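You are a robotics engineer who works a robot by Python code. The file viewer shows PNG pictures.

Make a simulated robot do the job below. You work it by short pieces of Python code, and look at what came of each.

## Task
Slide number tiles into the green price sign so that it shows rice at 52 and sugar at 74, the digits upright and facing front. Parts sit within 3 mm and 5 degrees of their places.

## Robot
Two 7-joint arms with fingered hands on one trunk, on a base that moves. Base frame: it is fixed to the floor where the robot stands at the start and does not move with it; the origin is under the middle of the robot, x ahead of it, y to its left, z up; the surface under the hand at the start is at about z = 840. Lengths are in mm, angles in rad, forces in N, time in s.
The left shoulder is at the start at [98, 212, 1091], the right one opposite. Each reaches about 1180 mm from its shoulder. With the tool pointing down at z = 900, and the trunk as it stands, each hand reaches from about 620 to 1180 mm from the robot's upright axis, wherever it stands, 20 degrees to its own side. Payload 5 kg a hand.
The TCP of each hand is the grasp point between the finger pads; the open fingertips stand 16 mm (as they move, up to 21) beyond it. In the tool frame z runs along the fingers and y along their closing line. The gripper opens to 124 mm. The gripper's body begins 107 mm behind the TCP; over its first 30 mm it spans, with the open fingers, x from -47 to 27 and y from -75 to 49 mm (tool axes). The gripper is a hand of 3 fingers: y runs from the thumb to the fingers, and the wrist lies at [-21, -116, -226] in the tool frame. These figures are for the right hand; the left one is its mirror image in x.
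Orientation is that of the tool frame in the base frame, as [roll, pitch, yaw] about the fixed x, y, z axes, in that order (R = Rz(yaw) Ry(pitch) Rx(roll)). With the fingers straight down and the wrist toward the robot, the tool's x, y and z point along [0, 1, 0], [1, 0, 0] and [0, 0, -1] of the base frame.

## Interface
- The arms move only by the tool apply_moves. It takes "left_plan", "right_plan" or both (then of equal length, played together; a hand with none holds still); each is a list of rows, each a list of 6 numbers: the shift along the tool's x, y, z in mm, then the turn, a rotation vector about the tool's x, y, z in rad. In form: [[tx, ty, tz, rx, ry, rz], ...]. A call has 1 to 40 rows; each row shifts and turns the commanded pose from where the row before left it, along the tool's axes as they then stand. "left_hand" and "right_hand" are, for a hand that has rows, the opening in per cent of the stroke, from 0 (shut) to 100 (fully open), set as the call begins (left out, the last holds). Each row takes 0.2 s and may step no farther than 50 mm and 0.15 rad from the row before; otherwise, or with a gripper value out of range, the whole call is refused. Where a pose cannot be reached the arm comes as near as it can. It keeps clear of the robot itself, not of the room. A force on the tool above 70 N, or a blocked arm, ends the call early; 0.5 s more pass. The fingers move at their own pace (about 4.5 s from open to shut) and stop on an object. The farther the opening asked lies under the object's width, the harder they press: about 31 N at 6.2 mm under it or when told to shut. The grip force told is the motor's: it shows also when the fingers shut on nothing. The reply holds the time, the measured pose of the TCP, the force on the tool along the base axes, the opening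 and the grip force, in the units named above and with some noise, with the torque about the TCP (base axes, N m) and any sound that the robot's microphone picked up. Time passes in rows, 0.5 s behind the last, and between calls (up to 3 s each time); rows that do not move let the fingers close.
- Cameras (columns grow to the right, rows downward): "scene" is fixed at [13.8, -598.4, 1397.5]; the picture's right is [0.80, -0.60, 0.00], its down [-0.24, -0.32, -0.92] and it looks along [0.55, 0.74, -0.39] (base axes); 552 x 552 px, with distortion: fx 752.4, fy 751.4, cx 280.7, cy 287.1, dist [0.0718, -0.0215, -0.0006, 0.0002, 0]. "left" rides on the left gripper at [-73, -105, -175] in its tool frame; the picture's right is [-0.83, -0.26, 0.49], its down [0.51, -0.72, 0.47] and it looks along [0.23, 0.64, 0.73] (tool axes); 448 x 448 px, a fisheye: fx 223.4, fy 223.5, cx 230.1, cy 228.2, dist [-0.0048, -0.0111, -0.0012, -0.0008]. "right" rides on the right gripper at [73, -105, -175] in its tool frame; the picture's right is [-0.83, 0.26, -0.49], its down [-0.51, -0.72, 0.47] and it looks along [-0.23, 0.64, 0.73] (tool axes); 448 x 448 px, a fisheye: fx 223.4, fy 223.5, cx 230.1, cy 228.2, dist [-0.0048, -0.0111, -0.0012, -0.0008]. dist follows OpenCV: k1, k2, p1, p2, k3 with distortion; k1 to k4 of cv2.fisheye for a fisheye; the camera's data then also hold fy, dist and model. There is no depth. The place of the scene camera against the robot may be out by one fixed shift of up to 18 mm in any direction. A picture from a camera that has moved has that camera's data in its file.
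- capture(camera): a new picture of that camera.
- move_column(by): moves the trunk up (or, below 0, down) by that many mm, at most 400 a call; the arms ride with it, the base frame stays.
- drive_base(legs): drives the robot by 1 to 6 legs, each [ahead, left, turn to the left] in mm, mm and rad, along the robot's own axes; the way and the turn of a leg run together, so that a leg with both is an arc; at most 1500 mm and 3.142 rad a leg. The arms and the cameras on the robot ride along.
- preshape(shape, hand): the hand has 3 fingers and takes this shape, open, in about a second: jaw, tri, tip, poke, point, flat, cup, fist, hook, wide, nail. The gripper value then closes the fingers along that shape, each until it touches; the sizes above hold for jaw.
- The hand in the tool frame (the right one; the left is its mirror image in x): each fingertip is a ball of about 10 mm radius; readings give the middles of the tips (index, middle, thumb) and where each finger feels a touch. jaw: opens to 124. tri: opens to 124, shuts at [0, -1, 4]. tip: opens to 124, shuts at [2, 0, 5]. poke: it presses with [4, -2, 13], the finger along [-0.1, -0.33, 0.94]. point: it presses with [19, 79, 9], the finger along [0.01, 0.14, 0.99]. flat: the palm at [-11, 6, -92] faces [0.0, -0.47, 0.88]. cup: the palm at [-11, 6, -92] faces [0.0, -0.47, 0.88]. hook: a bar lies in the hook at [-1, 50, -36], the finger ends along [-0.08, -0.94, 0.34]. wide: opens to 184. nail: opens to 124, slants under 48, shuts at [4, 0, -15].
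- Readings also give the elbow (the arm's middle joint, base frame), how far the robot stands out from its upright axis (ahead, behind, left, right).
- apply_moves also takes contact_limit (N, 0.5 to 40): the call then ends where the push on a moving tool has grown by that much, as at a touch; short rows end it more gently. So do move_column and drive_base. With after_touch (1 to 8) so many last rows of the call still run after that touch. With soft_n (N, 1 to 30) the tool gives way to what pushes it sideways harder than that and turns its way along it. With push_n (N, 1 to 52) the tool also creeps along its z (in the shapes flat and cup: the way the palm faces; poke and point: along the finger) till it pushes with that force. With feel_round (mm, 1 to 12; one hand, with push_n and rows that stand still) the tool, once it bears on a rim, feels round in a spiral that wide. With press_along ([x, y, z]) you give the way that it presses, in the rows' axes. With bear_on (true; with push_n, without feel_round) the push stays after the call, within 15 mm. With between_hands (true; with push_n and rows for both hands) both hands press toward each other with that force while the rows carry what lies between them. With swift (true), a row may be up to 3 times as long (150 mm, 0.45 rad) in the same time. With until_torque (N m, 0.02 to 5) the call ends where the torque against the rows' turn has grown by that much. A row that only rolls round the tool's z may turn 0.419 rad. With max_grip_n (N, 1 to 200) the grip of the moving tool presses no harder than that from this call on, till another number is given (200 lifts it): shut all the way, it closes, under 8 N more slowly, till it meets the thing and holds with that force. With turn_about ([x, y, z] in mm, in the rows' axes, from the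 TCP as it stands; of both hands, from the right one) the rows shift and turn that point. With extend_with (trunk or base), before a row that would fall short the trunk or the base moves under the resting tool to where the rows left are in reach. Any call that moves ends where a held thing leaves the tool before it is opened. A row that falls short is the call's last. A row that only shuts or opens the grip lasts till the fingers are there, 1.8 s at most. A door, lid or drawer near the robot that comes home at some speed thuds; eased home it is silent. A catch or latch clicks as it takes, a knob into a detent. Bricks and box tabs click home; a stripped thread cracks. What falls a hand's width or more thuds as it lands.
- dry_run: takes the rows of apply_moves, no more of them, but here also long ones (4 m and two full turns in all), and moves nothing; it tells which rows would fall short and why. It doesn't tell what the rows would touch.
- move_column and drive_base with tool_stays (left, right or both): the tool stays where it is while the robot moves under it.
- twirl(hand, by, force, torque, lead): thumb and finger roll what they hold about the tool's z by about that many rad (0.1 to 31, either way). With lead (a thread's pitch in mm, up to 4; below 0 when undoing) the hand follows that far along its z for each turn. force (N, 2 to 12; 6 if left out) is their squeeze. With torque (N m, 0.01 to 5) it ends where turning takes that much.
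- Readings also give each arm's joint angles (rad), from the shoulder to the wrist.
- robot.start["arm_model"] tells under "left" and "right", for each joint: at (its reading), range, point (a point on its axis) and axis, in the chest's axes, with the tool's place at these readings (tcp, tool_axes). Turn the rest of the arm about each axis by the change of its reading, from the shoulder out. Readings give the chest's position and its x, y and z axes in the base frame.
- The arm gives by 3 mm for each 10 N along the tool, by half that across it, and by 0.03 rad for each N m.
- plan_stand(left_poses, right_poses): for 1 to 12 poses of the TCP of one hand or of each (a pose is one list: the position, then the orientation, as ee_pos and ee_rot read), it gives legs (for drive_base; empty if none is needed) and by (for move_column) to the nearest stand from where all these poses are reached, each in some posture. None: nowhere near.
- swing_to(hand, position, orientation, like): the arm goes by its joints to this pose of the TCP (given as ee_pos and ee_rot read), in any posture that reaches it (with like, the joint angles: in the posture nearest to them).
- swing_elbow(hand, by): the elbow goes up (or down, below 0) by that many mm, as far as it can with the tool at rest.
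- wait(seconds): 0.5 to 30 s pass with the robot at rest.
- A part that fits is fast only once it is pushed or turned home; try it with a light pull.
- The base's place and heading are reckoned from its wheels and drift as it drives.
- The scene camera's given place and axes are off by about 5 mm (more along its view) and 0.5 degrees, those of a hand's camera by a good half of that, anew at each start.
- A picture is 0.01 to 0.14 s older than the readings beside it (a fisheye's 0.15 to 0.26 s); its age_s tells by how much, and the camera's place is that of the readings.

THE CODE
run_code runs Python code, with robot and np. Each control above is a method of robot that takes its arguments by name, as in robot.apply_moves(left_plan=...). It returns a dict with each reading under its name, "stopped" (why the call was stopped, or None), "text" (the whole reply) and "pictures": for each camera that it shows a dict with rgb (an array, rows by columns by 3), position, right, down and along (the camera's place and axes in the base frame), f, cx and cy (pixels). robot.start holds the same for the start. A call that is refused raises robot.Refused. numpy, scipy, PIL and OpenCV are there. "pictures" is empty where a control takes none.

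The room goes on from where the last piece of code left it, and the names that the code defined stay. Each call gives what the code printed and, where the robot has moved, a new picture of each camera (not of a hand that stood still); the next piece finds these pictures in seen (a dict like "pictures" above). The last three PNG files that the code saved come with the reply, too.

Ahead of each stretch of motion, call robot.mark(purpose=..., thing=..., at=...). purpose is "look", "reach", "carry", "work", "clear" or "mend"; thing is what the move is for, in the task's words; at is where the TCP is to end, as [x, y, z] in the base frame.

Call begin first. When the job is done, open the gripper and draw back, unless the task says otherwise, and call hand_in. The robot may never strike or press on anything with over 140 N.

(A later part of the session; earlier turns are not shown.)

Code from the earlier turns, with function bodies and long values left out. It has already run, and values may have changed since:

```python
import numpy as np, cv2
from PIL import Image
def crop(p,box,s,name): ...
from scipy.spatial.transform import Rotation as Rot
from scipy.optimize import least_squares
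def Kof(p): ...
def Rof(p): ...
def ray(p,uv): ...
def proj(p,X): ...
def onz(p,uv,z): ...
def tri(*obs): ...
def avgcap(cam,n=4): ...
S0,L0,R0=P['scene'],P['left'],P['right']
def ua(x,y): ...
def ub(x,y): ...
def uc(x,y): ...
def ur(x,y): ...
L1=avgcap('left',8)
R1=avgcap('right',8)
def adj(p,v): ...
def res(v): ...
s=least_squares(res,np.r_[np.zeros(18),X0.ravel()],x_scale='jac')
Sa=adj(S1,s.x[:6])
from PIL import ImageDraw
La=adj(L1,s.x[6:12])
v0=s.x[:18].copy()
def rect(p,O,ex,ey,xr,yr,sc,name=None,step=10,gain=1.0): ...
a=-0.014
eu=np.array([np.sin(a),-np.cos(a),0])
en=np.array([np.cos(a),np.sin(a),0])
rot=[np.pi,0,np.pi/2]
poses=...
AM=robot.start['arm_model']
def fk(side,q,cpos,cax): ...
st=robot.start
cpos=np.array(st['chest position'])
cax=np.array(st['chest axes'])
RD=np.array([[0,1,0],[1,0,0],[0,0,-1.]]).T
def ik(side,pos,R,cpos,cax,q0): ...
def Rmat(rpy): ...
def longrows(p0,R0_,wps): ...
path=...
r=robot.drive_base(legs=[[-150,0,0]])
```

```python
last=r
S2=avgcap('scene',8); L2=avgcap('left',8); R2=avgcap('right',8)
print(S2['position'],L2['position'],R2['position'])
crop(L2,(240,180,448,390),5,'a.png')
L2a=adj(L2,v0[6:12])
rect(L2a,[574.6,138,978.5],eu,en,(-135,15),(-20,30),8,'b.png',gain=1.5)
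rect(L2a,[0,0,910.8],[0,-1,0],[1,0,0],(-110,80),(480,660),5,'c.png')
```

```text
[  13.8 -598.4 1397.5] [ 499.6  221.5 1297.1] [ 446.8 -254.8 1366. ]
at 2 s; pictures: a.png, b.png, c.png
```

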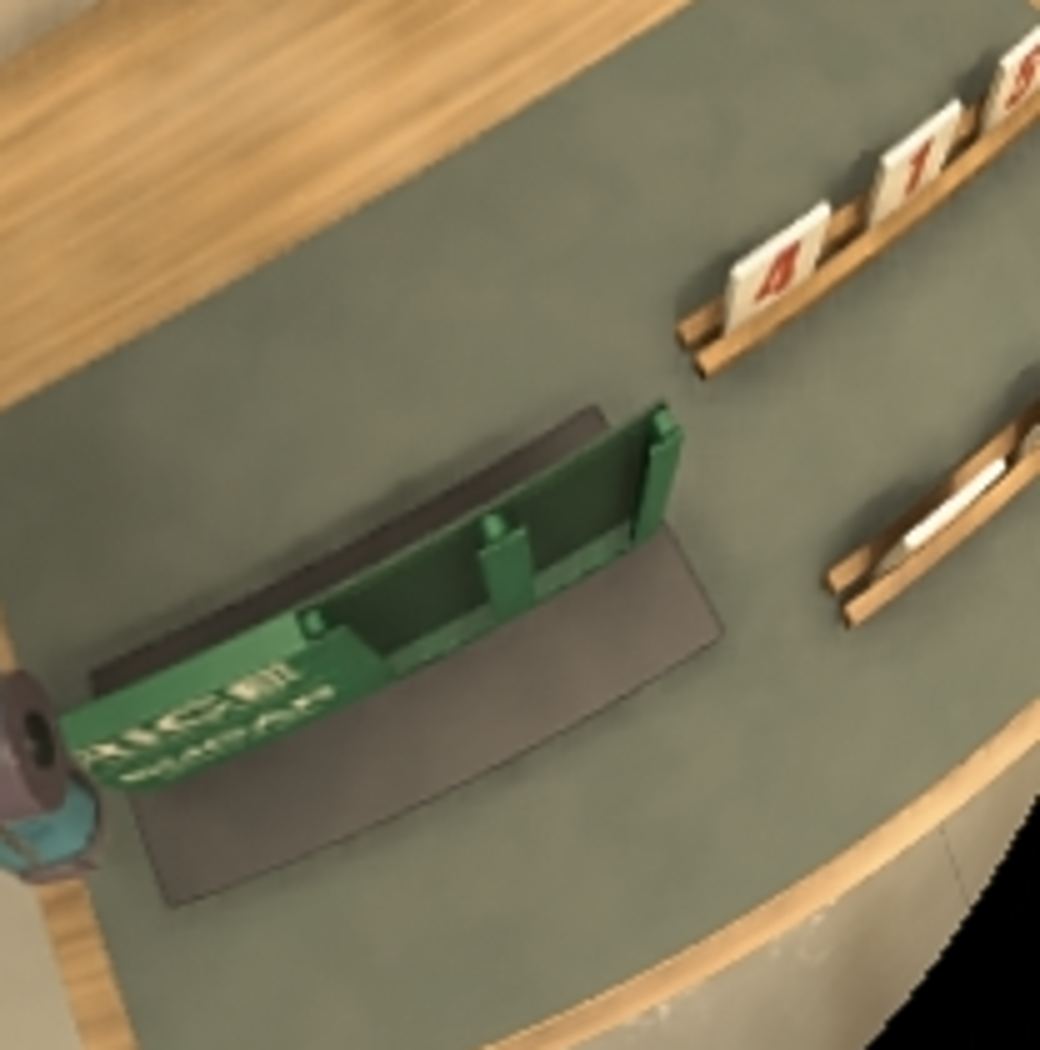

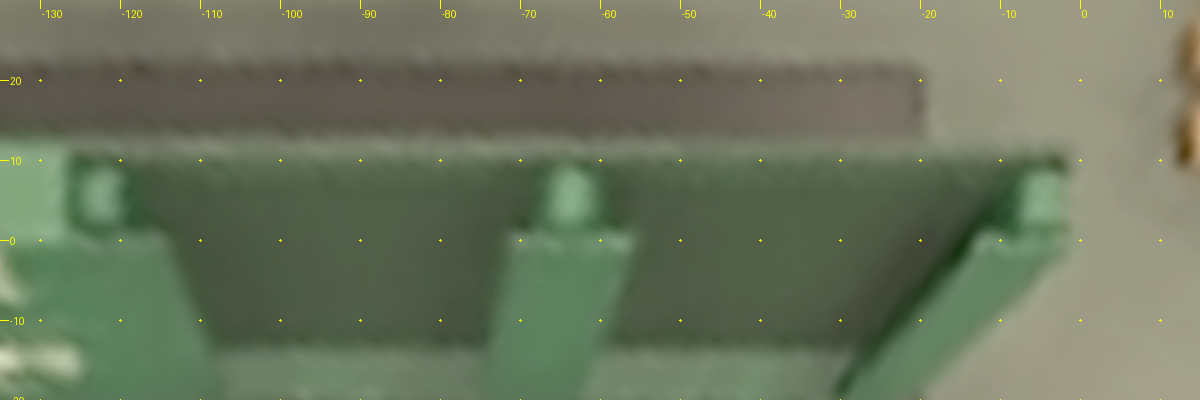

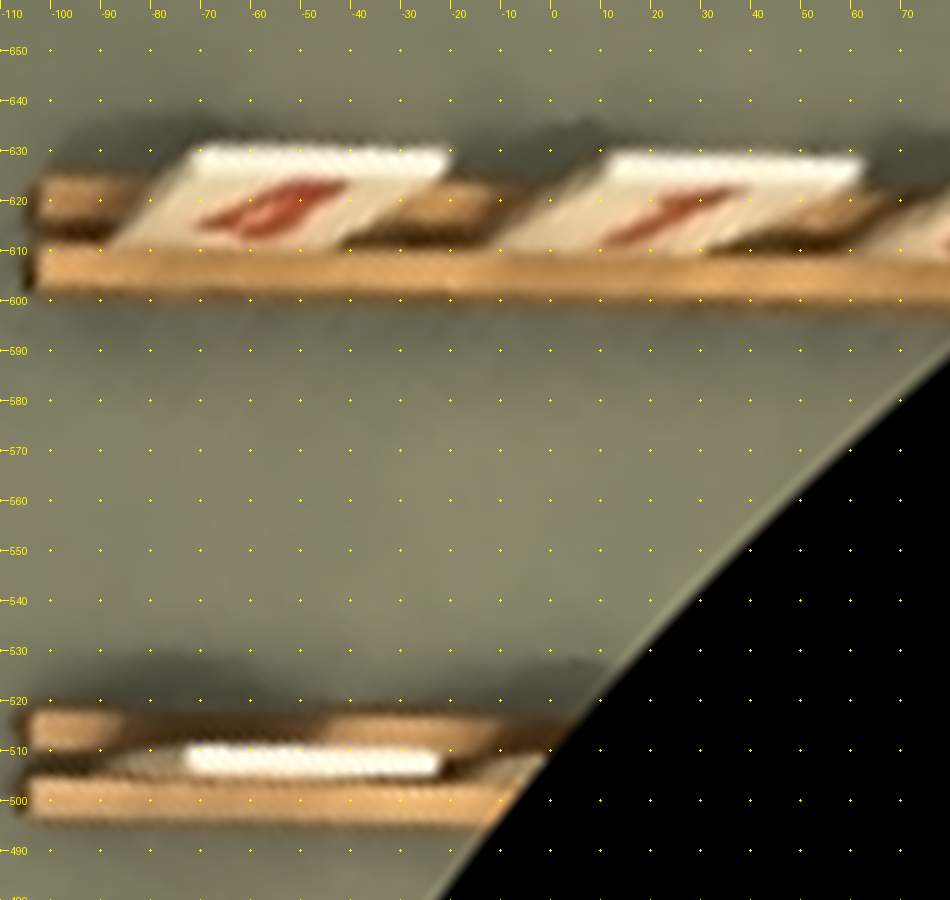

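```python
def state():
    return robot.capture(camera='left')
def pose(r=None,n=3):
    rs=[r] if r else [state() for i in range(n)]
    return np.mean([x['left_ee_pos'] for x in rs],0), Rot.from_euler('xyz',[x['left_ee_rot'] for x in rs]).mean().as_matrix()
def Rz(a): return Rot.from_rotvec([0,0,a]).as_matrix()
def bez(C,t):
    C=[np.array(c,float)[None]*np.ones((len(t),1)) for c in C]
    while len(C)>1: C=[a*(1-t[:,None])+b*t[:,None] for a,b in zip(C[:-1],C[1:])]
    return C[0]
def plan(p0,Ra_,ctrl,Rb,step=30,nmin=2,n=None):
    pts=bez([p0]+list(ctrl),np.linspace(0,1,400))
    sl=np.r_[0,np.cumsum(np.linalg.norm(np.diff(pts,axis=0),axis=1))]
    n=n or max(nmin,int(np.ceil(sl[-1]*1.4/step)))
    t=np.arange(1,n+1)/n; e=0.2*t+0.8*(3*t*t-2*t**3)
    rv=Rot.from_matrix(Rb@Ra_.T).as_rotvec()
    wps=[(np.array([np.interp(u*sl[-1],sl,pts[:,k]) for k in range(3)]),Rot.from_rotvec(rv*u).as_matrix()@Ra_) for u in e]
    return longrows(p0,Ra_,wps),np.array([w for w,_ in wps])
def show(r):
    for l in r['text'].split('\n'):
        if not l.startswith(('right','trunk','stands','chest axes')): print(l)
c=state(); print(c.keys())
p0,Rc=pose() if 'left_ee_pos' in c else pose(last)
print(p0)
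RG=Rz(-0.016)@RD
rows,w=plan(p0,Rc,[[540,130,1110],[508,47.5,1070],[508,47.5,950]],RG,step=40)
print(w.round())
d=robot.dry_run(left_plan=rows); print(d['text'])
```

```text
dict_keys(['stopped', 'text', 'taken', 'pictures'])
[ 607.5  293.5 1122. ]
[[ 604.  284. 1121.]
 [ 596.  267. 1120.]
 [ 587.  243. 1117.]
 [ 575.  214. 1113.]
 [ 562.  182. 1106.]
 [ 548.  149. 1096.]
 [ 535.  116. 1081.]
 [ 524.   88. 1059.]
 [ 515.   67. 1033.]
 [ 511.   55. 1004.]
 [ 509.   49.  979.]
 [ 508.   48.  960.]
 [ 508.   48.  950.]]
every row is in reach
left fingertips at the last pose, as now bent (base frame): [[577.0, 37.0, 946.0], [577.0, 62.0, 945.0], [434.0, 49.0, 948.0]]
at 2 s; pictures: scene
```

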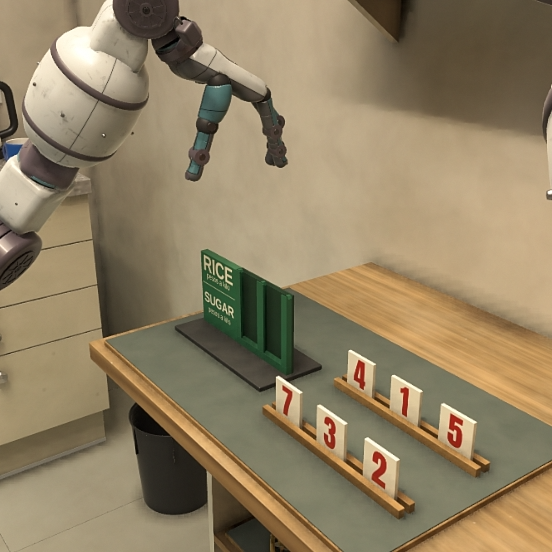

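```python
Rs=Rmat(st['left_ee_rot']); Rct=Rs.T@Rof(L0); tct=Rs.T@(L0['position']-st['left_ee_pos']); print(tct)
def tool_of(p):
    R=Rof(p)@Rct.T; return p['position']-R@tct,R
def pose(): return tool_of(robot.capture(camera='left')['pictures']['left'])
p0,Rc=pose(); print(p0,Rot.from_matrix(Rc@RD.T).as_rotvec())
rows,w=plan(p0,Rc,[[540,130,1110],[508,47.5,1070],[508,47.5,950]],RG,step=40)
robot.mark(purpose='reach',thing='number tile 7',at=[508,47.5,950])
r=robot.apply_moves(left_plan=rows,left_hand=28); show(r)
p,Rc=pose(); print(p,Rot.from_matrix(Rc@RD.T).as_rotvec())
```

```text
[ -73.347 -104.791 -173.065]
[ 604.427  294.593 1123.949] [-0.001  0.    -0.001]
clock: 4.9
left_ee_pos: [509.4, 46.2, 948.0]
left_ee_rot: [3.138, 0.0, 1.553]
left_force: [-0.6, -0.1, 0.1]
left_ft_torque: [0.0, 0.01, -0.01]
left_gripper_width: 33.5
left_gripper_force: 0.0
left_shape: jaw
left_fingertips: [[-7.7, 26.6, 5.5], [16.5, 26.9, 5.2], [-0.3, -28.6, 3.0]]
left_joint angles: [2.086, 0.702, -1.246, 2.234, 1.002, -1.737, 1.375]
left_elbow: [340.9, 494.7, 1057.9]
left joints allow a turn about the tool's z of: [4.189, -1.92]
robot x, y, heading: [-142.7, -1.9, -0.007]
chest position: [-62.5, 0.2, 1102.7]
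[508.228  46.494 949.4  ] [-0.002 -0.004 -0.015]
at 5 s; pictures: scene, left
```

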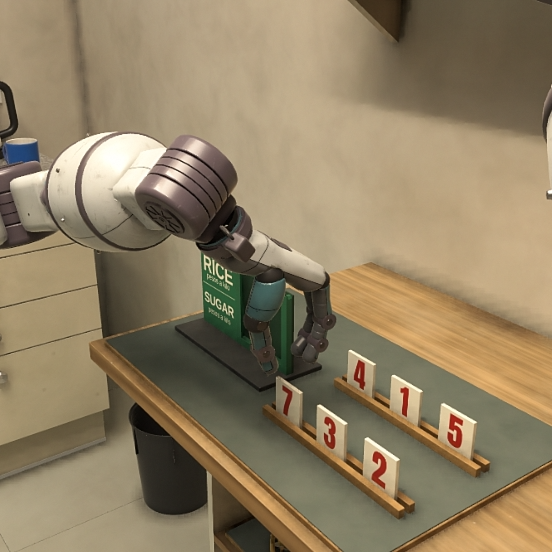

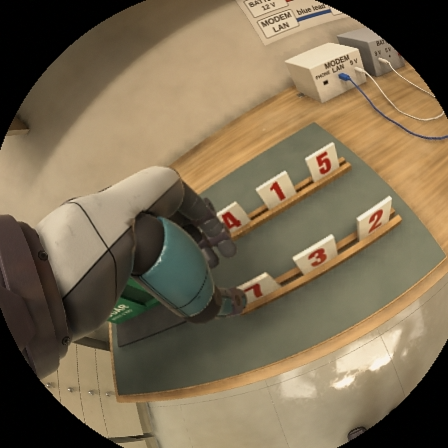

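```python
last=r
L3=avgcap('left',6); S3=avgcap('scene',6)
from scipy.ndimage import map_coordinates
def box(O,R,lo,hi): 
    lo=np.array(lo,float);hi=np.array(hi,float); return (np.array(O)+R@((lo+hi)/2),R,(hi-lo)/2)
PR={ # name:(value,sigma)
'sx':(575.0,8),'sy':(201.8,8),'sa':(-0.014,.03),'zm':(850.7,10),'hb':(7,2),'hs':(121,3),'D':(13,2),'pitch':(58.5,2),'lip':(7.5,1),'rib':(3,.5),'lab':(100,4),'bf':(-49,4),'bb':(59.5,4),'bl':(170,4),'br':(-67,4),'fl':(12,2),
'tw':(50,2),'tt':(6,1),'th':(60,2),'rh':(12,2),'rw':(9,2),'rg':(7.5,1.5),'rl':(249,4),
'r1x':(506.5,8),'r1y':(-35,8),'r1a':(-0.016,.03),'r2x':(626.5,8),'r2y':(-37.5,8),'r2a':(-0.016,.03)}
for n,(x,y) in {'7':(508,47.5),'3':(506.5,-35),'2':(505,-118),'4':(628,45),'1':(626.5,-37.5),'5':(625,-120.5)}.items():
    PR['x'+n]=(x,8);PR['y'+n]=(y,8)
for c,sg,sr in [('S',12,.008),('L',2,.004),('R',3,.005)]:
    for i in range(6): PR[c+str(i)]=(0,sg if i<3 else sr)
PR['dx']=(0,3);PR['dy']=(0,3);PR['da']=(0,.004)
def signboxes(m):
    B={}; O=[m['sx'],m['sy'],m['zm']]; R=Rz(m['sa']); hb=m['hb']; zt=hb+m['hs']; W=m['pitch']+m['rib']; D=m['D']
    B['base']=box(O,R,[m['bf'],m['br'],0],[m['bb'],m['bl'],hb])
    B['label']=box(O,R,[0,W,hb],[D,W+m['lab'],zt])
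    B['back']=box(O,R,[D-3,-W,hb],[D,W,zt])
    B['floor']=box(O,R,[0,-W,hb],[D-3,W,hb+m['fl']])
    for n,c in [('r',-m['pitch']),('m',0),('l',m['pitch'])]:
        B['lip'+n]=box(O,R,[0,max(-W,c-m['lip']),hb],[2,min(W,c+m['lip']),zt])
        B['rib'+n]=box(O,R,[2,c-m['rib'],hb],[D-3,c+m['rib'],zt-2])
    return B
def model(m,tiles='732415'):
    B=signboxes(m)
    for k in '12':
        O=[m['r'+k+'x'],m['r'+k+'y'],m['zm']]; R=Rz(m['r'+k+'a']); g=m['rg']/2
        B['rf'+k]=box(O,R,[-g-m['rw'],-m['rl']/2,0],[-g,m['rl']/2,m['rh']])
        B['rb'+k]=box(O,R,[g,-m['rl']/2,0],[g+m['rw'],m['rl']/2,m['rh']])
    for n in tiles:
        B['t'+n]=box([m['x'+n],m['y'+n],m['zm']],Rz(m['r1a' if n in '732' else 'r2a']),[-m['tt']/2,-m['tw']/2,0],[m['tt']/2,m['tw']/2,m['th']])
    return B
def cam(m,p,c,pre=False):
    v=np.array([m[c+str(i)] for i in range(6)]); R=Rof(p); q=dict(p)
    pos=p['position']+R@v[:3]; R=R@Rot.from_rotvec(v[3:]).as_matrix()
    if pre: Rd=Rz(m['da']); pos=Rd@pos+[m['dx'],m['dy'],0]; R=Rd@R
    q['position']=pos; q['right'],q['down'],q['along']=R.T; return q
def hidden(X,C,B,grow=-0.05):
    h=np.zeros(len(X),bool)
    for c,R,hs in B.values():
        o=(X-c)@R; d=(C-X)@R; d[np.abs(d)<1e-9]=1e-9; H=hs+grow
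        t1=(-H-o)/d; t2=(H-o)/d
        tn=np.minimum(t1,t2).max(1); tf=np.maximum(t1,t2).min(1)
        h|=(tn<tf)&(tf>0)&(tn<1)
    return h
def samples(B,p,ds=3.0,only=None):
    out=[]
    for n,(c,R,hs) in B.items():
        for ax in range(3):
            o=[i for i in range(3) if i!=ax]; k=max(1,int(2*hs[ax]/ds))
            for s1 in (-1,1):
                for s2 in (-1,1):
                    l=np.zeros((k,3)); l[:,ax]=(np.arange(k)+.5)/k*2-1; l[:,o[0]]=s1; l[:,o[1]]=s2
                    X=c+(l*hs)@R.T; v=~hidden(X,p['position'],B)
                    uv=proj(p,X); t=proj(p,X+R[:,ax]*.5)-uv; t/=np.linalg.norm(t,axis=1)[:,None]
                    for i in np.where(v)[0]: out.append(dict(n=n,e=(n,ax,s1,s2),l=l[i],uv=uv[i],t=t[i],nr=np.array([-t[i,1],t[i,0]]),X=X[i]))
    return out
def lin(p): return (p['rgb']/255.)**1.6
def measure(B,p,mask=None,rad=2.5,thr=0.012,sep=2.2,use=None):
    sm=samples(B,p); I=lin(p); H=I.shape[0]; out=[]
    UV=np.array([s['uv'] for s in sm]); XX=np.array([s['X'] for s in sm]); TT=np.array([s['t'] for s in sm]); ids={e:i for i,e in enumerate(set(s['e'] for s in sm))}; E=np.array([ids[s['e']] for s in sm])
    o=np.arange(-rad-.5,rad+.51,.1)
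    for s_ in sm:
        if s_['n'].startswith('rib') or (use and not use(s_)): continue
        u=s_['uv']
        if u.min()<5 or u.max()>H-6: continue
        if p['model']=='fisheye' and np.hypot(u[0]-p['cx'],u[1]-p['cy'])>232: continue
        if mask is not None and mask[int(u[1]),int(u[0])]: continue
        dn=(UV-u)@s_['nr']; dt=(UV-u)@s_['t']
        if ((E!=ids[s_['e']])&(np.abs(dn)<sep)&(np.abs(dt)<1.8)&((np.abs(dn)>0.15)|(np.abs(TT@s_['t'])<.95))).any(): continue
        pts=u+o[:,None,None]*s_['nr']+np.array([-1,0,1.])[None,:,None]*s_['t']
        pr=cv2.remap(I.astype(np.float32),pts[...,0].astype(np.float32),pts[...,1].astype(np.float32),cv2.INTER_CUBIC).mean(1)
        g=np.linalg.norm(pr[10:]-pr[:-10],axis=1); i=g.argmax()
        if g[i]<thr or i<2 or i>len(g)-3: continue
        wv=np.maximum(g-0.6*g[i],0)*(np.abs(np.arange(len(g))-i)<12); off=(wv*o[5:-5]).sum()/wv.sum()
        out.append(dict(s_,m=u+off*s_['nr'],g=g[i]))
    return out
def pack(ms):
    return dict(n=[s['n'] for s in ms],l=np.array([s['l'] for s in ms]),m=np.array([s['m'] for s in ms]),nr=np.array([s['nr'] for s in ms]),e=[s['e'] for s in ms])
def eres(B,p,k):
    if len(k['n'])==0: return np.zeros(0)
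    nn=np.array(k['n']); X=np.zeros((len(nn),3))
    for n in set(k['n']):
        c,R,hs=B[n]; i=nn==n; X[i]=c+(k['l'][i]*hs)@R.T
    return ((proj(p,X)-k['m'])*k['nr']).sum(1)
def overlay(B,p,bx,sc,name,k=None,gain=1.0):
    rgb=(255*(p['rgb']/255.)**(1/gain)).astype(np.uint8)
    im=Image.fromarray(rgb).crop(bx); im=im.resize((im.width*sc,im.height*sc),Image.BICUBIC); d=ImageDraw.Draw(im)
    f=lambda uv:(np.array(uv)-bx[:2]+.5)*sc-.5
    for s_ in samples(B,p,1.0):
        x,y=f(s_['uv']); d.ellipse([x-.6,y-.6,x+.6,y+.6],fill=(255,0,255))
    if k is not None:
        for uv in k['m']:
            x,y=f(uv); d.ellipse([x-1.5,y-1.5,x+1.5,y+1.5],fill=(0,255,255))
    if name: im.save(name)
    return im
def pmask(poly,H=448):
    M=np.zeros((H,H),np.uint8); cv2.fillPoly(M,[np.array(poly,np.int32)],1); return M>0
m={k:v[0] for k,v in PR.items()}
for c,p,i in [('S',S0,0),('L',L0,6),('R',R0,12)]:
    R=Rof(p); v=np.r_[R.T@(v0[i:i+3]+([0.8,1.5,0] if c=='S' else 0)),R.T@v0[i+3:i+6]]
    for j in range(6): m[c+str(j)]=v[j]
m['dx']=.8;m['dy']=1.5
mopen=pmask([(0,200),(160,160),(232,210),(225,290),(266,335),(262,362),(200,335),(130,290),(60,448),(0,448)])
m28=pmask([(0,200),(160,160),(185,172),(215,205),(241,245),(235,262),(215,275),(222,285),(250,290),(250,312),(195,330),(130,285),(60,380),(0,448)])
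views=[dict(p=S2,c='S',pre=False,mask=None,t='732415'),dict(p=L1,c='L',pre=True,mask=mopen,t='732415'),dict(p=L2,c='L',pre=False,mask=mopen,t='732415'),dict(p=L3,c='L',pre=False,mask=m28,t='732415'),dict(p=R1,c='R',pre=True,mask=None,t='732415'),dict(p=R2,c='R',pre=False,mask=None,t='732415')]
overlay(model(m),cam(m,L3,'L'),(200,130,420,330),5,'a.png')
overlay(model(m),cam(m,S2,'S'),(165,240,500,530),3,'b.png')
overlay(model(m),cam(m,R2,'R'),(0,160,130,320),6,'c.png')
```

```text
at 5 s; pictures: a.png, b.png, c.png
```

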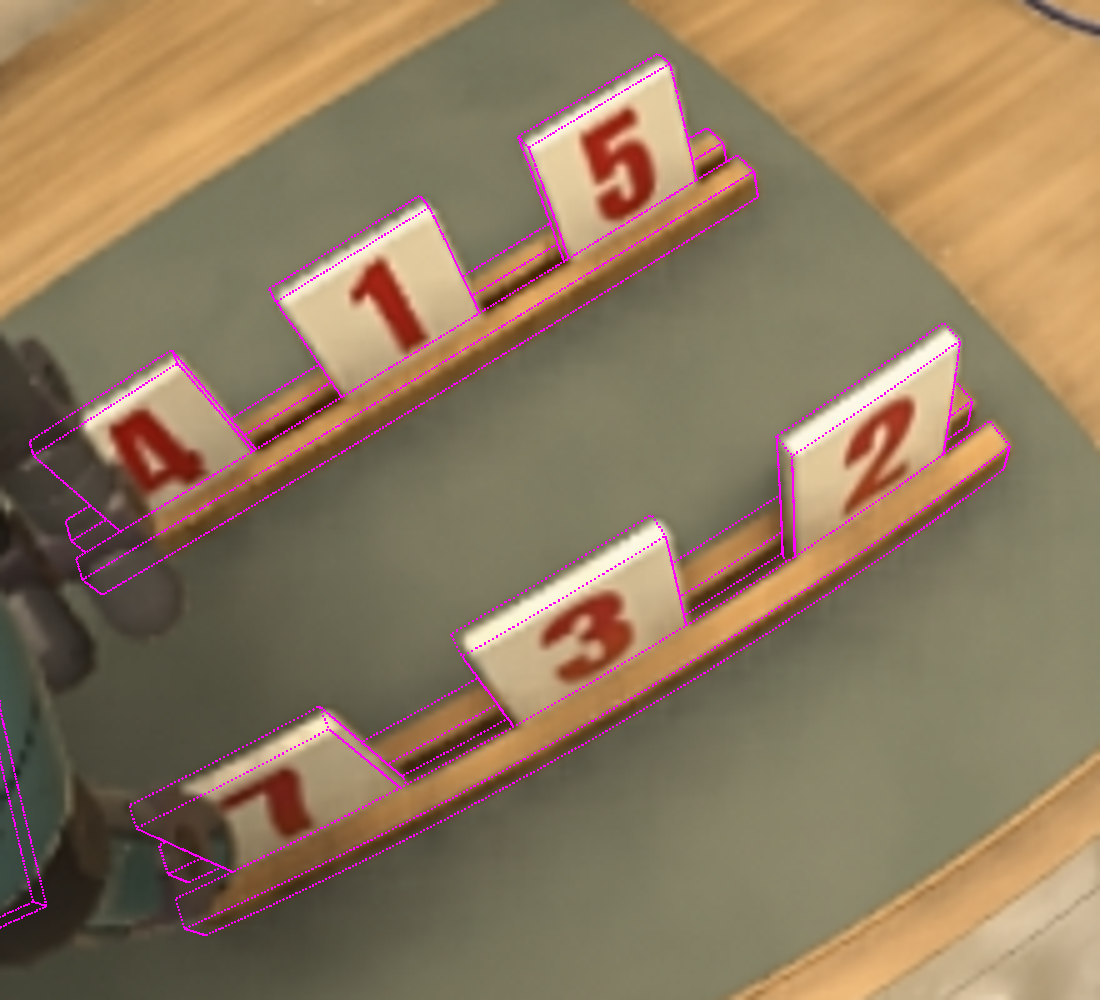

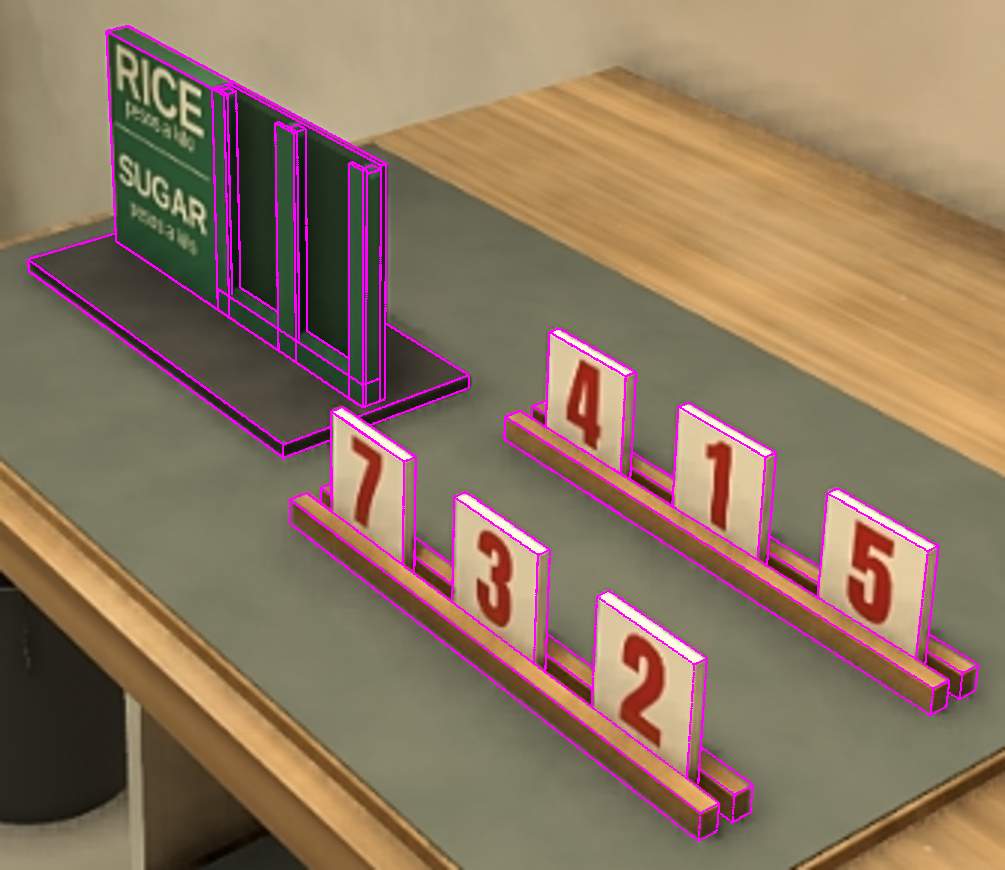

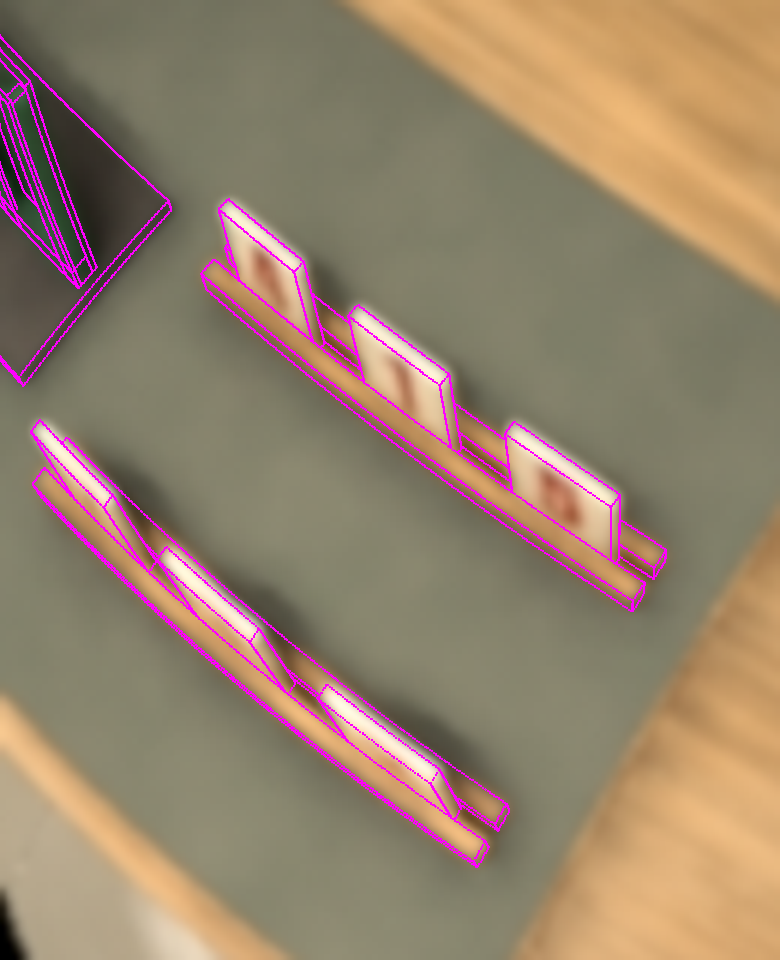

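```python
import time
def vmodel(m,v):
    B=model(m,v['t'])
    if 'extra' in v: B.update(v['extra'](m))
    return B
def fit(m,views,keys=None,rads=(2.0,1.5),pri=None):
    pri=pri or PR; keys=keys or list(pri); m=dict(m)
    sg=np.array([pri[k][1] for k in keys]); mu=np.array([pri[k][0] for k in keys])
    for rad in rads:
        for v in views: v['k']=pack(measure(vmodel(m,v),cam(m,v['p'],v['c'],v['pre']),v['mask'],rad=rad,use=v.get('use'),sep=v.get('sep',2.2)))
        def f(x):
            mm=dict(m); mm.update(zip(keys,mu+x*sg)); out=[x]
            for v in views:
                e=eres(vmodel(mm,v),cam(mm,v['p'],v['c'],v['pre']),v['k'])
                e=np.sign(e)*0.4*np.sqrt(np.log1p((e/0.4)**2))
                out.append(e/(1.5 if v['c']=='R' else 0.8))
            return np.concatenate(out)
        so=least_squares(f,(np.array([m[k] for k in keys])-mu)/sg,max_nfev=12,diff_step=None)
        m.update(zip(keys,mu+so.x*sg))
    sd=np.sqrt(np.diag(np.linalg.inv(so.jac.T@so.jac)))*sg
    for v in views:
        e=eres(vmodel(m,v),cam(m,v['p'],v['c'],v['pre']),v['k']); print(v['c'],len(e),np.median(np.abs(e)).round(2),end=' | ')
    print(); print(', '.join(f'{k}={m[k]:.3f}±{s_:.3f}' for k,s_ in zip(keys,sd)))
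    return m
t0=time.time(); m=fit(m,views); print(time.time()-t0)
overlay(model(m),cam(m,L3,'L'),(200,130,420,330),5,'a.png',views[3]['k'])
overlay(model(m),cam(m,S2,'S'),(165,240,345,420),6,'b.png',views[0]['k'],1.4)
# fingertips in scene picture
p,Rc=tool_of(L3); tips=p+np.array(last['left_fingertips'])@Rc.T
def tipsov(pc,tips,bx,sc,name):
    im=Image.fromarray((255*(pc['rgb']/255.)**.7).astype(np.uint8)).crop(bx); im=im.resize((im.width*sc,im.height*sc),Image.BICUBIC); d=ImageDraw.Draw(im)
    for T in tips:
        v=T-pc['position']; v/=np.linalg.norm(v); a_=np.cross(v,[0,0,1]); a_/=np.linalg.norm(a_); b_=np.cross(v,a_)
        for t in np.linspace(0,6.28,40):
            x,y=(proj(pc,T+10*(a_*np.cos(t)+b_*np.sin(t)))-bx[:2]+.5)*sc-.5; d.ellipse([x-1,y-1,x+1,y+1],fill=(255,255,0))
    if name: im.save(name)
    return im
def hcat(ims,name):
    W=sum(i.width for i in ims);H=max(i.height for i in ims); o=Image.new('RGB',(W,H)); x=0
    for i in ims: o.paste(i,(x,0)); x+=i.width
    o.save(name)
hcat([tipsov(cam(m,S3,'S'),tips,(240,310,340,410),7,None),tipsov(cam(m,L3,'L'),tips,(190,220,270,330),7,None)],'c.png')
```

```text
S 1396 0.11 | L 571 0.1 | L 422 0.12 | L 651 0.12 | R 102 0.12 | R 109 0.09 | 
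sx=575.501±1.528, sy=202.535±1.613, sa=-0.018±0.002, zm=848.398±1.876, hb=6.459±0.210, hs=120.770±0.392, D=12.129±0.203, pitch=59.754±0.378, lip=8.141±0.261, rib=3.877±0.386, lab=99.056±0.612, bf=-48.832±0.213, bb=61.033±0.223, bl=172.499±0.442, br=-68.852±0.332, fl=11.887±0.321, tw=49.498±0.231, tt=4.957±0.142, th=58.982±0.326, rh=11.146±0.132, rw=8.785±0.114, rg=6.385±0.191, rl=249.575±1.088, r1x=507.019±1.491, r1y=-36.061±1.697, r1a=-0.017±0.002, r2x=626.780±1.546, r2y=-38.064±1.707, r2a=-0.017±0.002, x7=508.417±1.489, y7=47.042±1.664, x3=507.060±1.485, y3=-35.982±1.582, x2=505.701±1.491, y2=-118.998±1.607, x4=628.564±1.529, y4=45.197±1.668, x1=627.199±1.551, y1=-37.842±1.611, x5=625.781±1.573, y5=-120.879±1.617, S0=-2.308±2.202, S1=13.034±2.687, S2=9.798±2.341, S3=0.004±0.002, S4=0.002±0.002, S5=0.002±0.001, L0=-0.612±1.605, L1=0.135±1.578, L2=-2.006±1.625, L3=-0.004±0.002, L4=-0.002±0.001, L5=0.002±0.001, R0=-0.483±2.565, R1=-0.373±2.349, R2=3.474±2.184, R3=0.002±0.004, R4=0.003±0.004, R5=-0.000±0.003, dx=1.143±0.363, dy=2.323±0.800, da=-0.001±0.001
16.23894476890564
at 5 s; pictures: a.png, b.png, c.png
```

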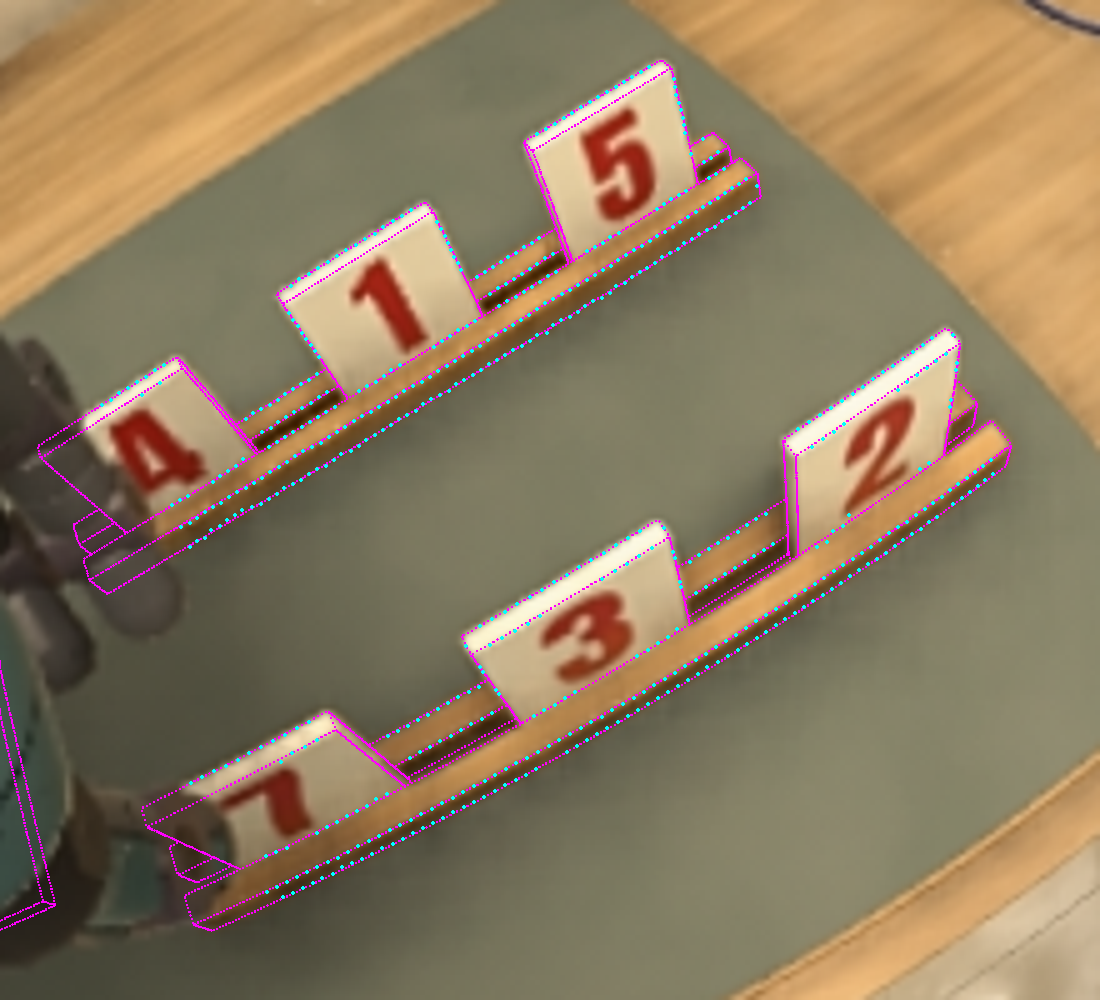

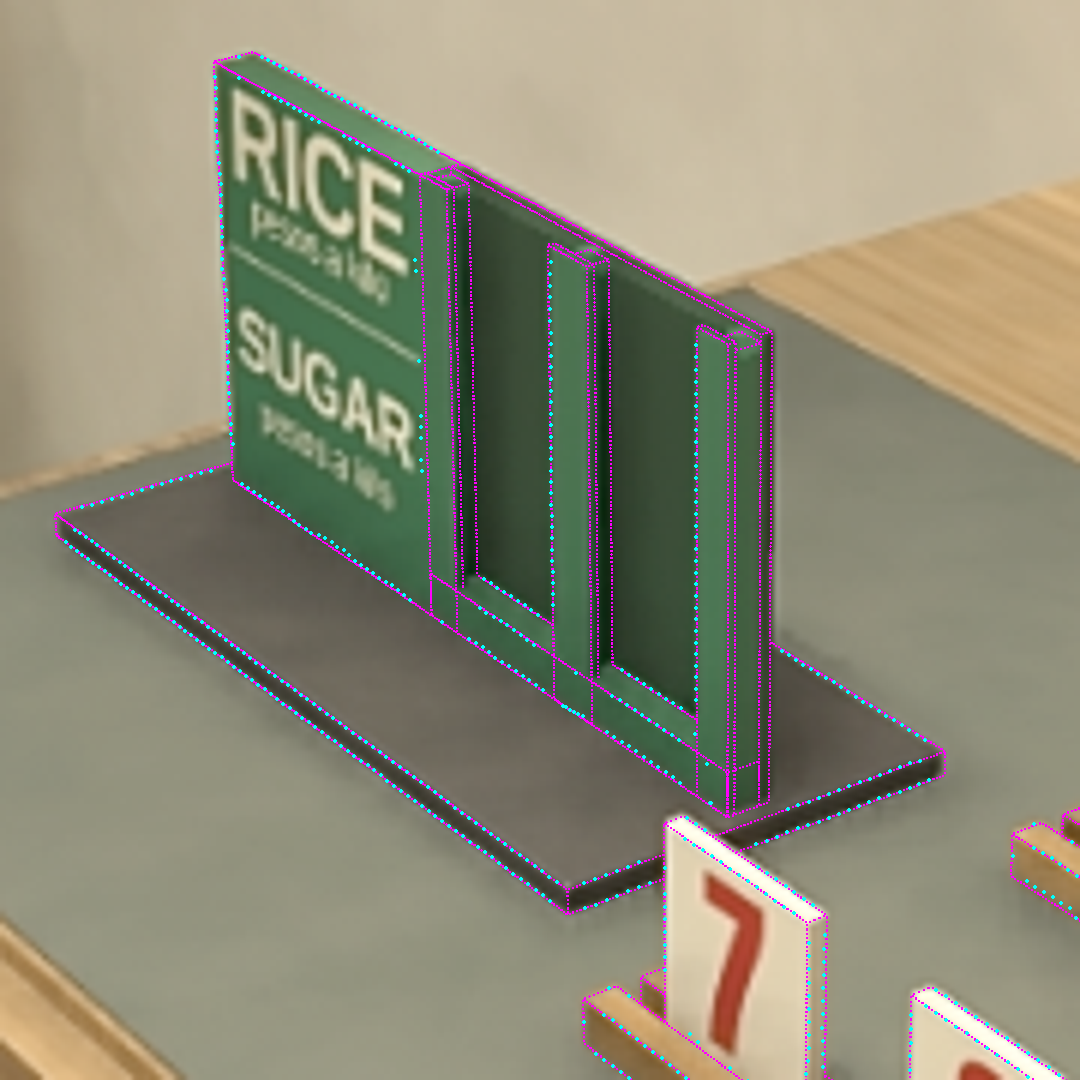

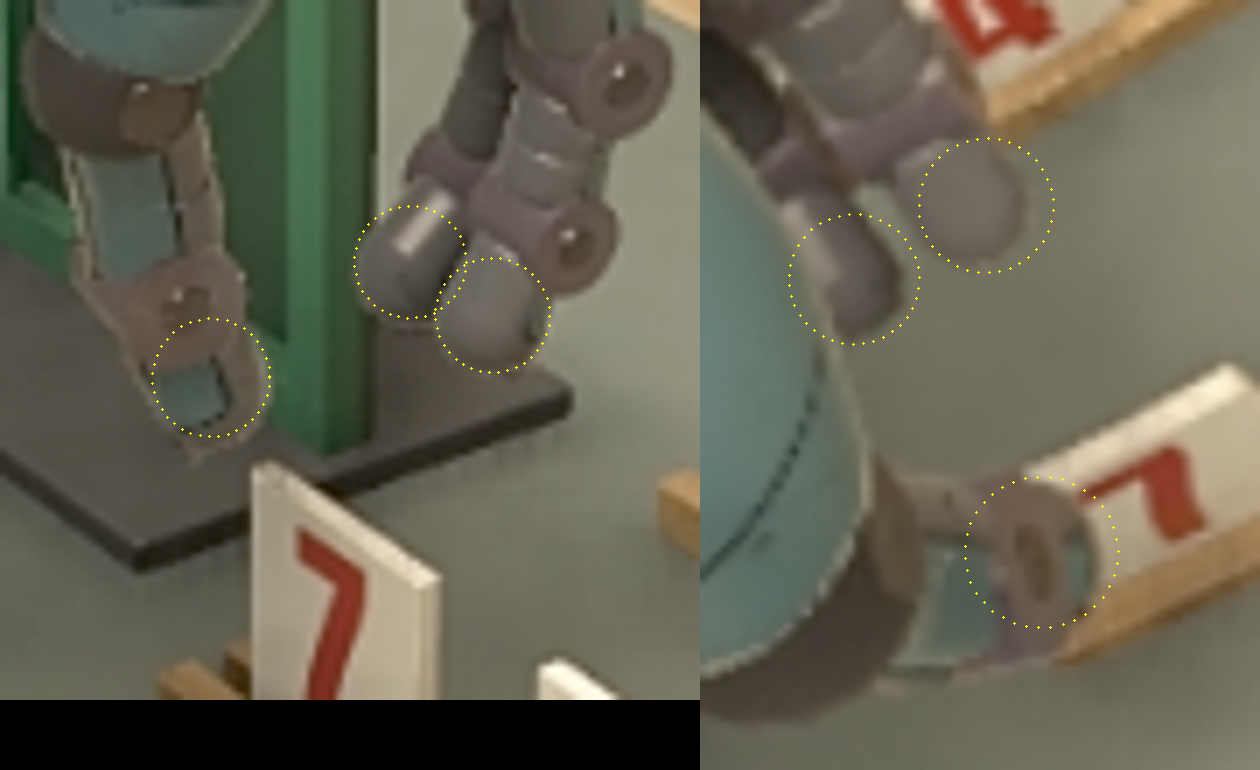

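```python
R3=avgcap('right',6)
tipsov(cam(m,R3,'R'),tips,(0,180,90,290),9,'a.png')
```

```text
at 5 s; pictures: a.png
```

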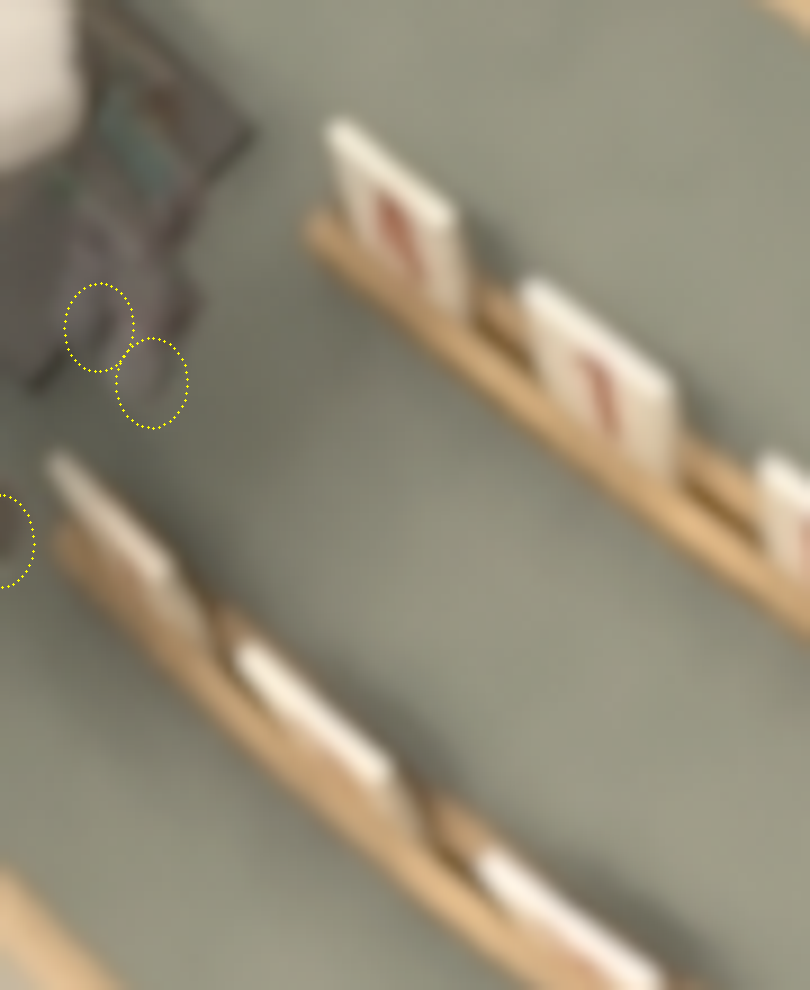

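```python
RG=Rz(-0.017)@RD
def go(ctrl,Rb,step=30,n=None,nmin=2,**kw):
    global last
    p0,Rc=pose(); rows,w=plan(p0,Rc,ctrl,Rb,step=step,n=n,nmin=nmin)
    last=robot.apply_moves(left_plan=rows,**kw); show(last)
    p,Rc=pose(); print('pose',p,Rot.from_matrix(Rc@RD.T).as_rotvec()); return last
robot.mark(purpose='reach',thing='number tile 7',at=[507,44.5,902])
go([[507,44.5,902]],RG,step=18,left_hand=17)
L4=avgcap('left',5); S4=avgcap('scene',5)
p,Rc=tool_of(L4); tips=p+np.array(last['left_fingertips'])@Rc.T
hcat([tipsov(cam(m,S4,'S'),tips,(245,340,335,440),7,None),tipsov(cam(m,L4,'L'),tips,(190,220,300,340),6,None)],'c.png')
```

```text
clock: 6.1
left_ee_pos: [507.8, 43.9, 900.8]
left_ee_rot: [-3.135, -0.005, 1.554]
left_force: [0.6, 0.3, 0.4]
left_ft_torque: [0.0, 0.02, 0.01]
left_gripper_width: 21.1
left_gripper_force: 0.0
left_shape: jaw
left_fingertips: [[-8.2, 19.1, 5.7], [16.8, 20.0, 4.9], [0.1, -20.0, 2.8]]
left_joint angles: [2.03, 0.707, -1.299, 2.246, 0.925, -1.703, 1.393]
left_elbow: [338.4, 495.5, 1034.9]
left joints allow a turn about the tool's z of: [4.363, -1.571]
robot x, y, heading: [-142.7, -1.9, -0.007]
chest position: [-62.4, 0.2, 1102.5]
pose [506.954  44.146 901.597] [ 0.004  0.005 -0.014]
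at 6 s; pictures: scene, left, c.png
```

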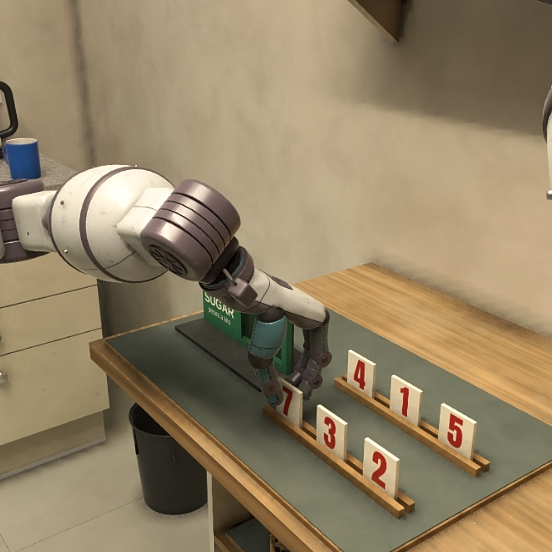

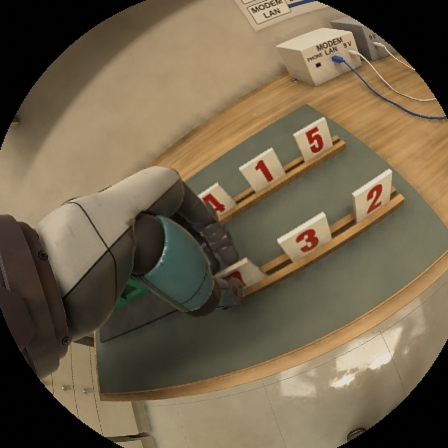

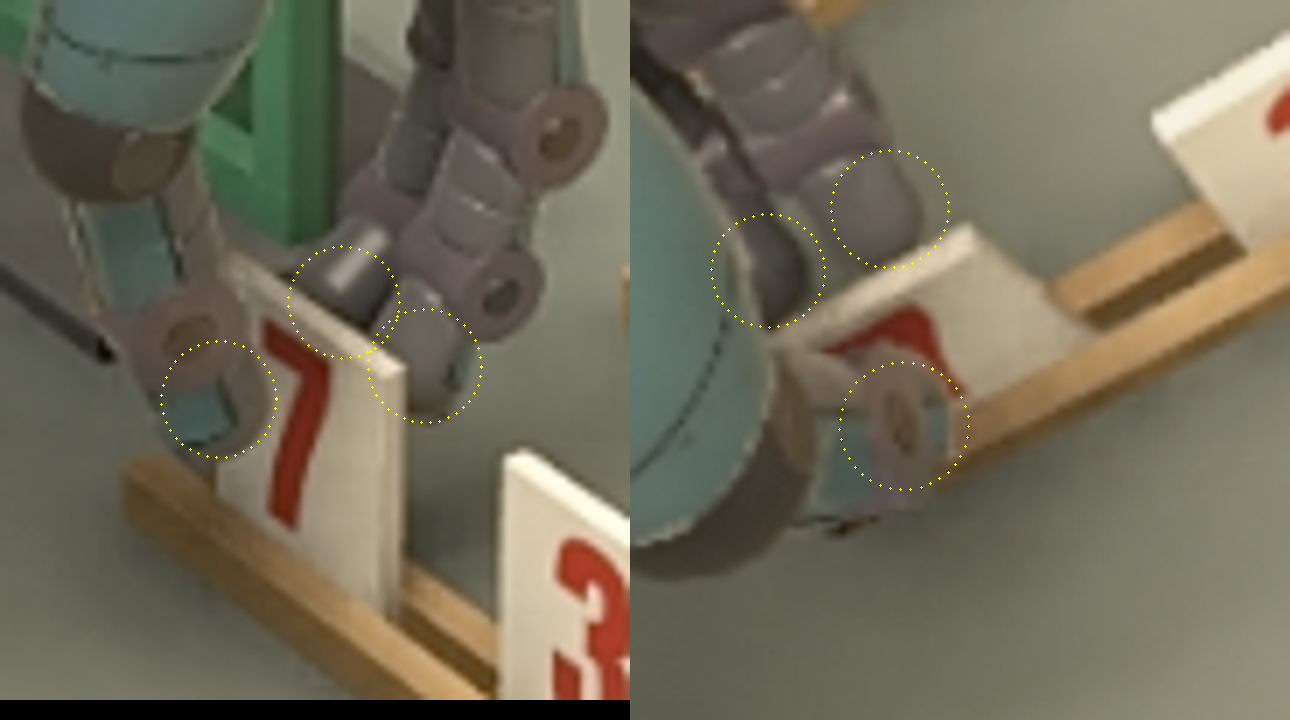

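```python
last=robot.apply_moves(left_plan=[[0]*6],left_hand=0,max_grip_n=12); show(last)
L5=avgcap('left',5); S5=avgcap('scene',5)
p,Rc=tool_of(L5); print(p); tips=p+np.array(last['left_fingertips'])@Rc.T
hcat([overlay(model(m),cam(m,S5,'S'),(245,340,335,440),7,None,gain=1.3),overlay(model(m),cam(m,L5,'L'),(190,220,300,340),6,None,gain=1.3)],'c.png')
```

```text
clock: 7.5
left_ee_pos: [507.9, 43.9, 901.0]
left_ee_rot: [-3.137, -0.005, 1.552]
left_force: [0.7, 0.0, 0.2]
left_mean force: [0.21, -0.07, 0.33]
left_ft_torque: [-0.03, -0.01, -0.01]
left_gripper_width: 1.1
left_gripper_force: 12.0
left_shape: jaw
left_fingertips: [[-8.4, 9.7, 5.1], [15.1, 10.1, 5.2], [-0.1, -11.3, 3.4]]
left_touch: [[-8.9, 1.9, 4.5], [14.8, 2.2, 5.0], [-0.2, -3.4, 3.0]]
left_joint angles: [2.03, 0.707, -1.299, 2.246, 0.925, -1.702, 1.393]
left_elbow: [334.5, 495.7, 1036.5]
left joints allow a turn about the tool's z of: [4.363, -1.571]
robot x, y, heading: [-142.7, -1.9, -0.007]
chest position: [-62.4, 0.1, 1102.5]
[507.029  44.072 901.872]
at 8 s; pictures: scene, left, c.png
```

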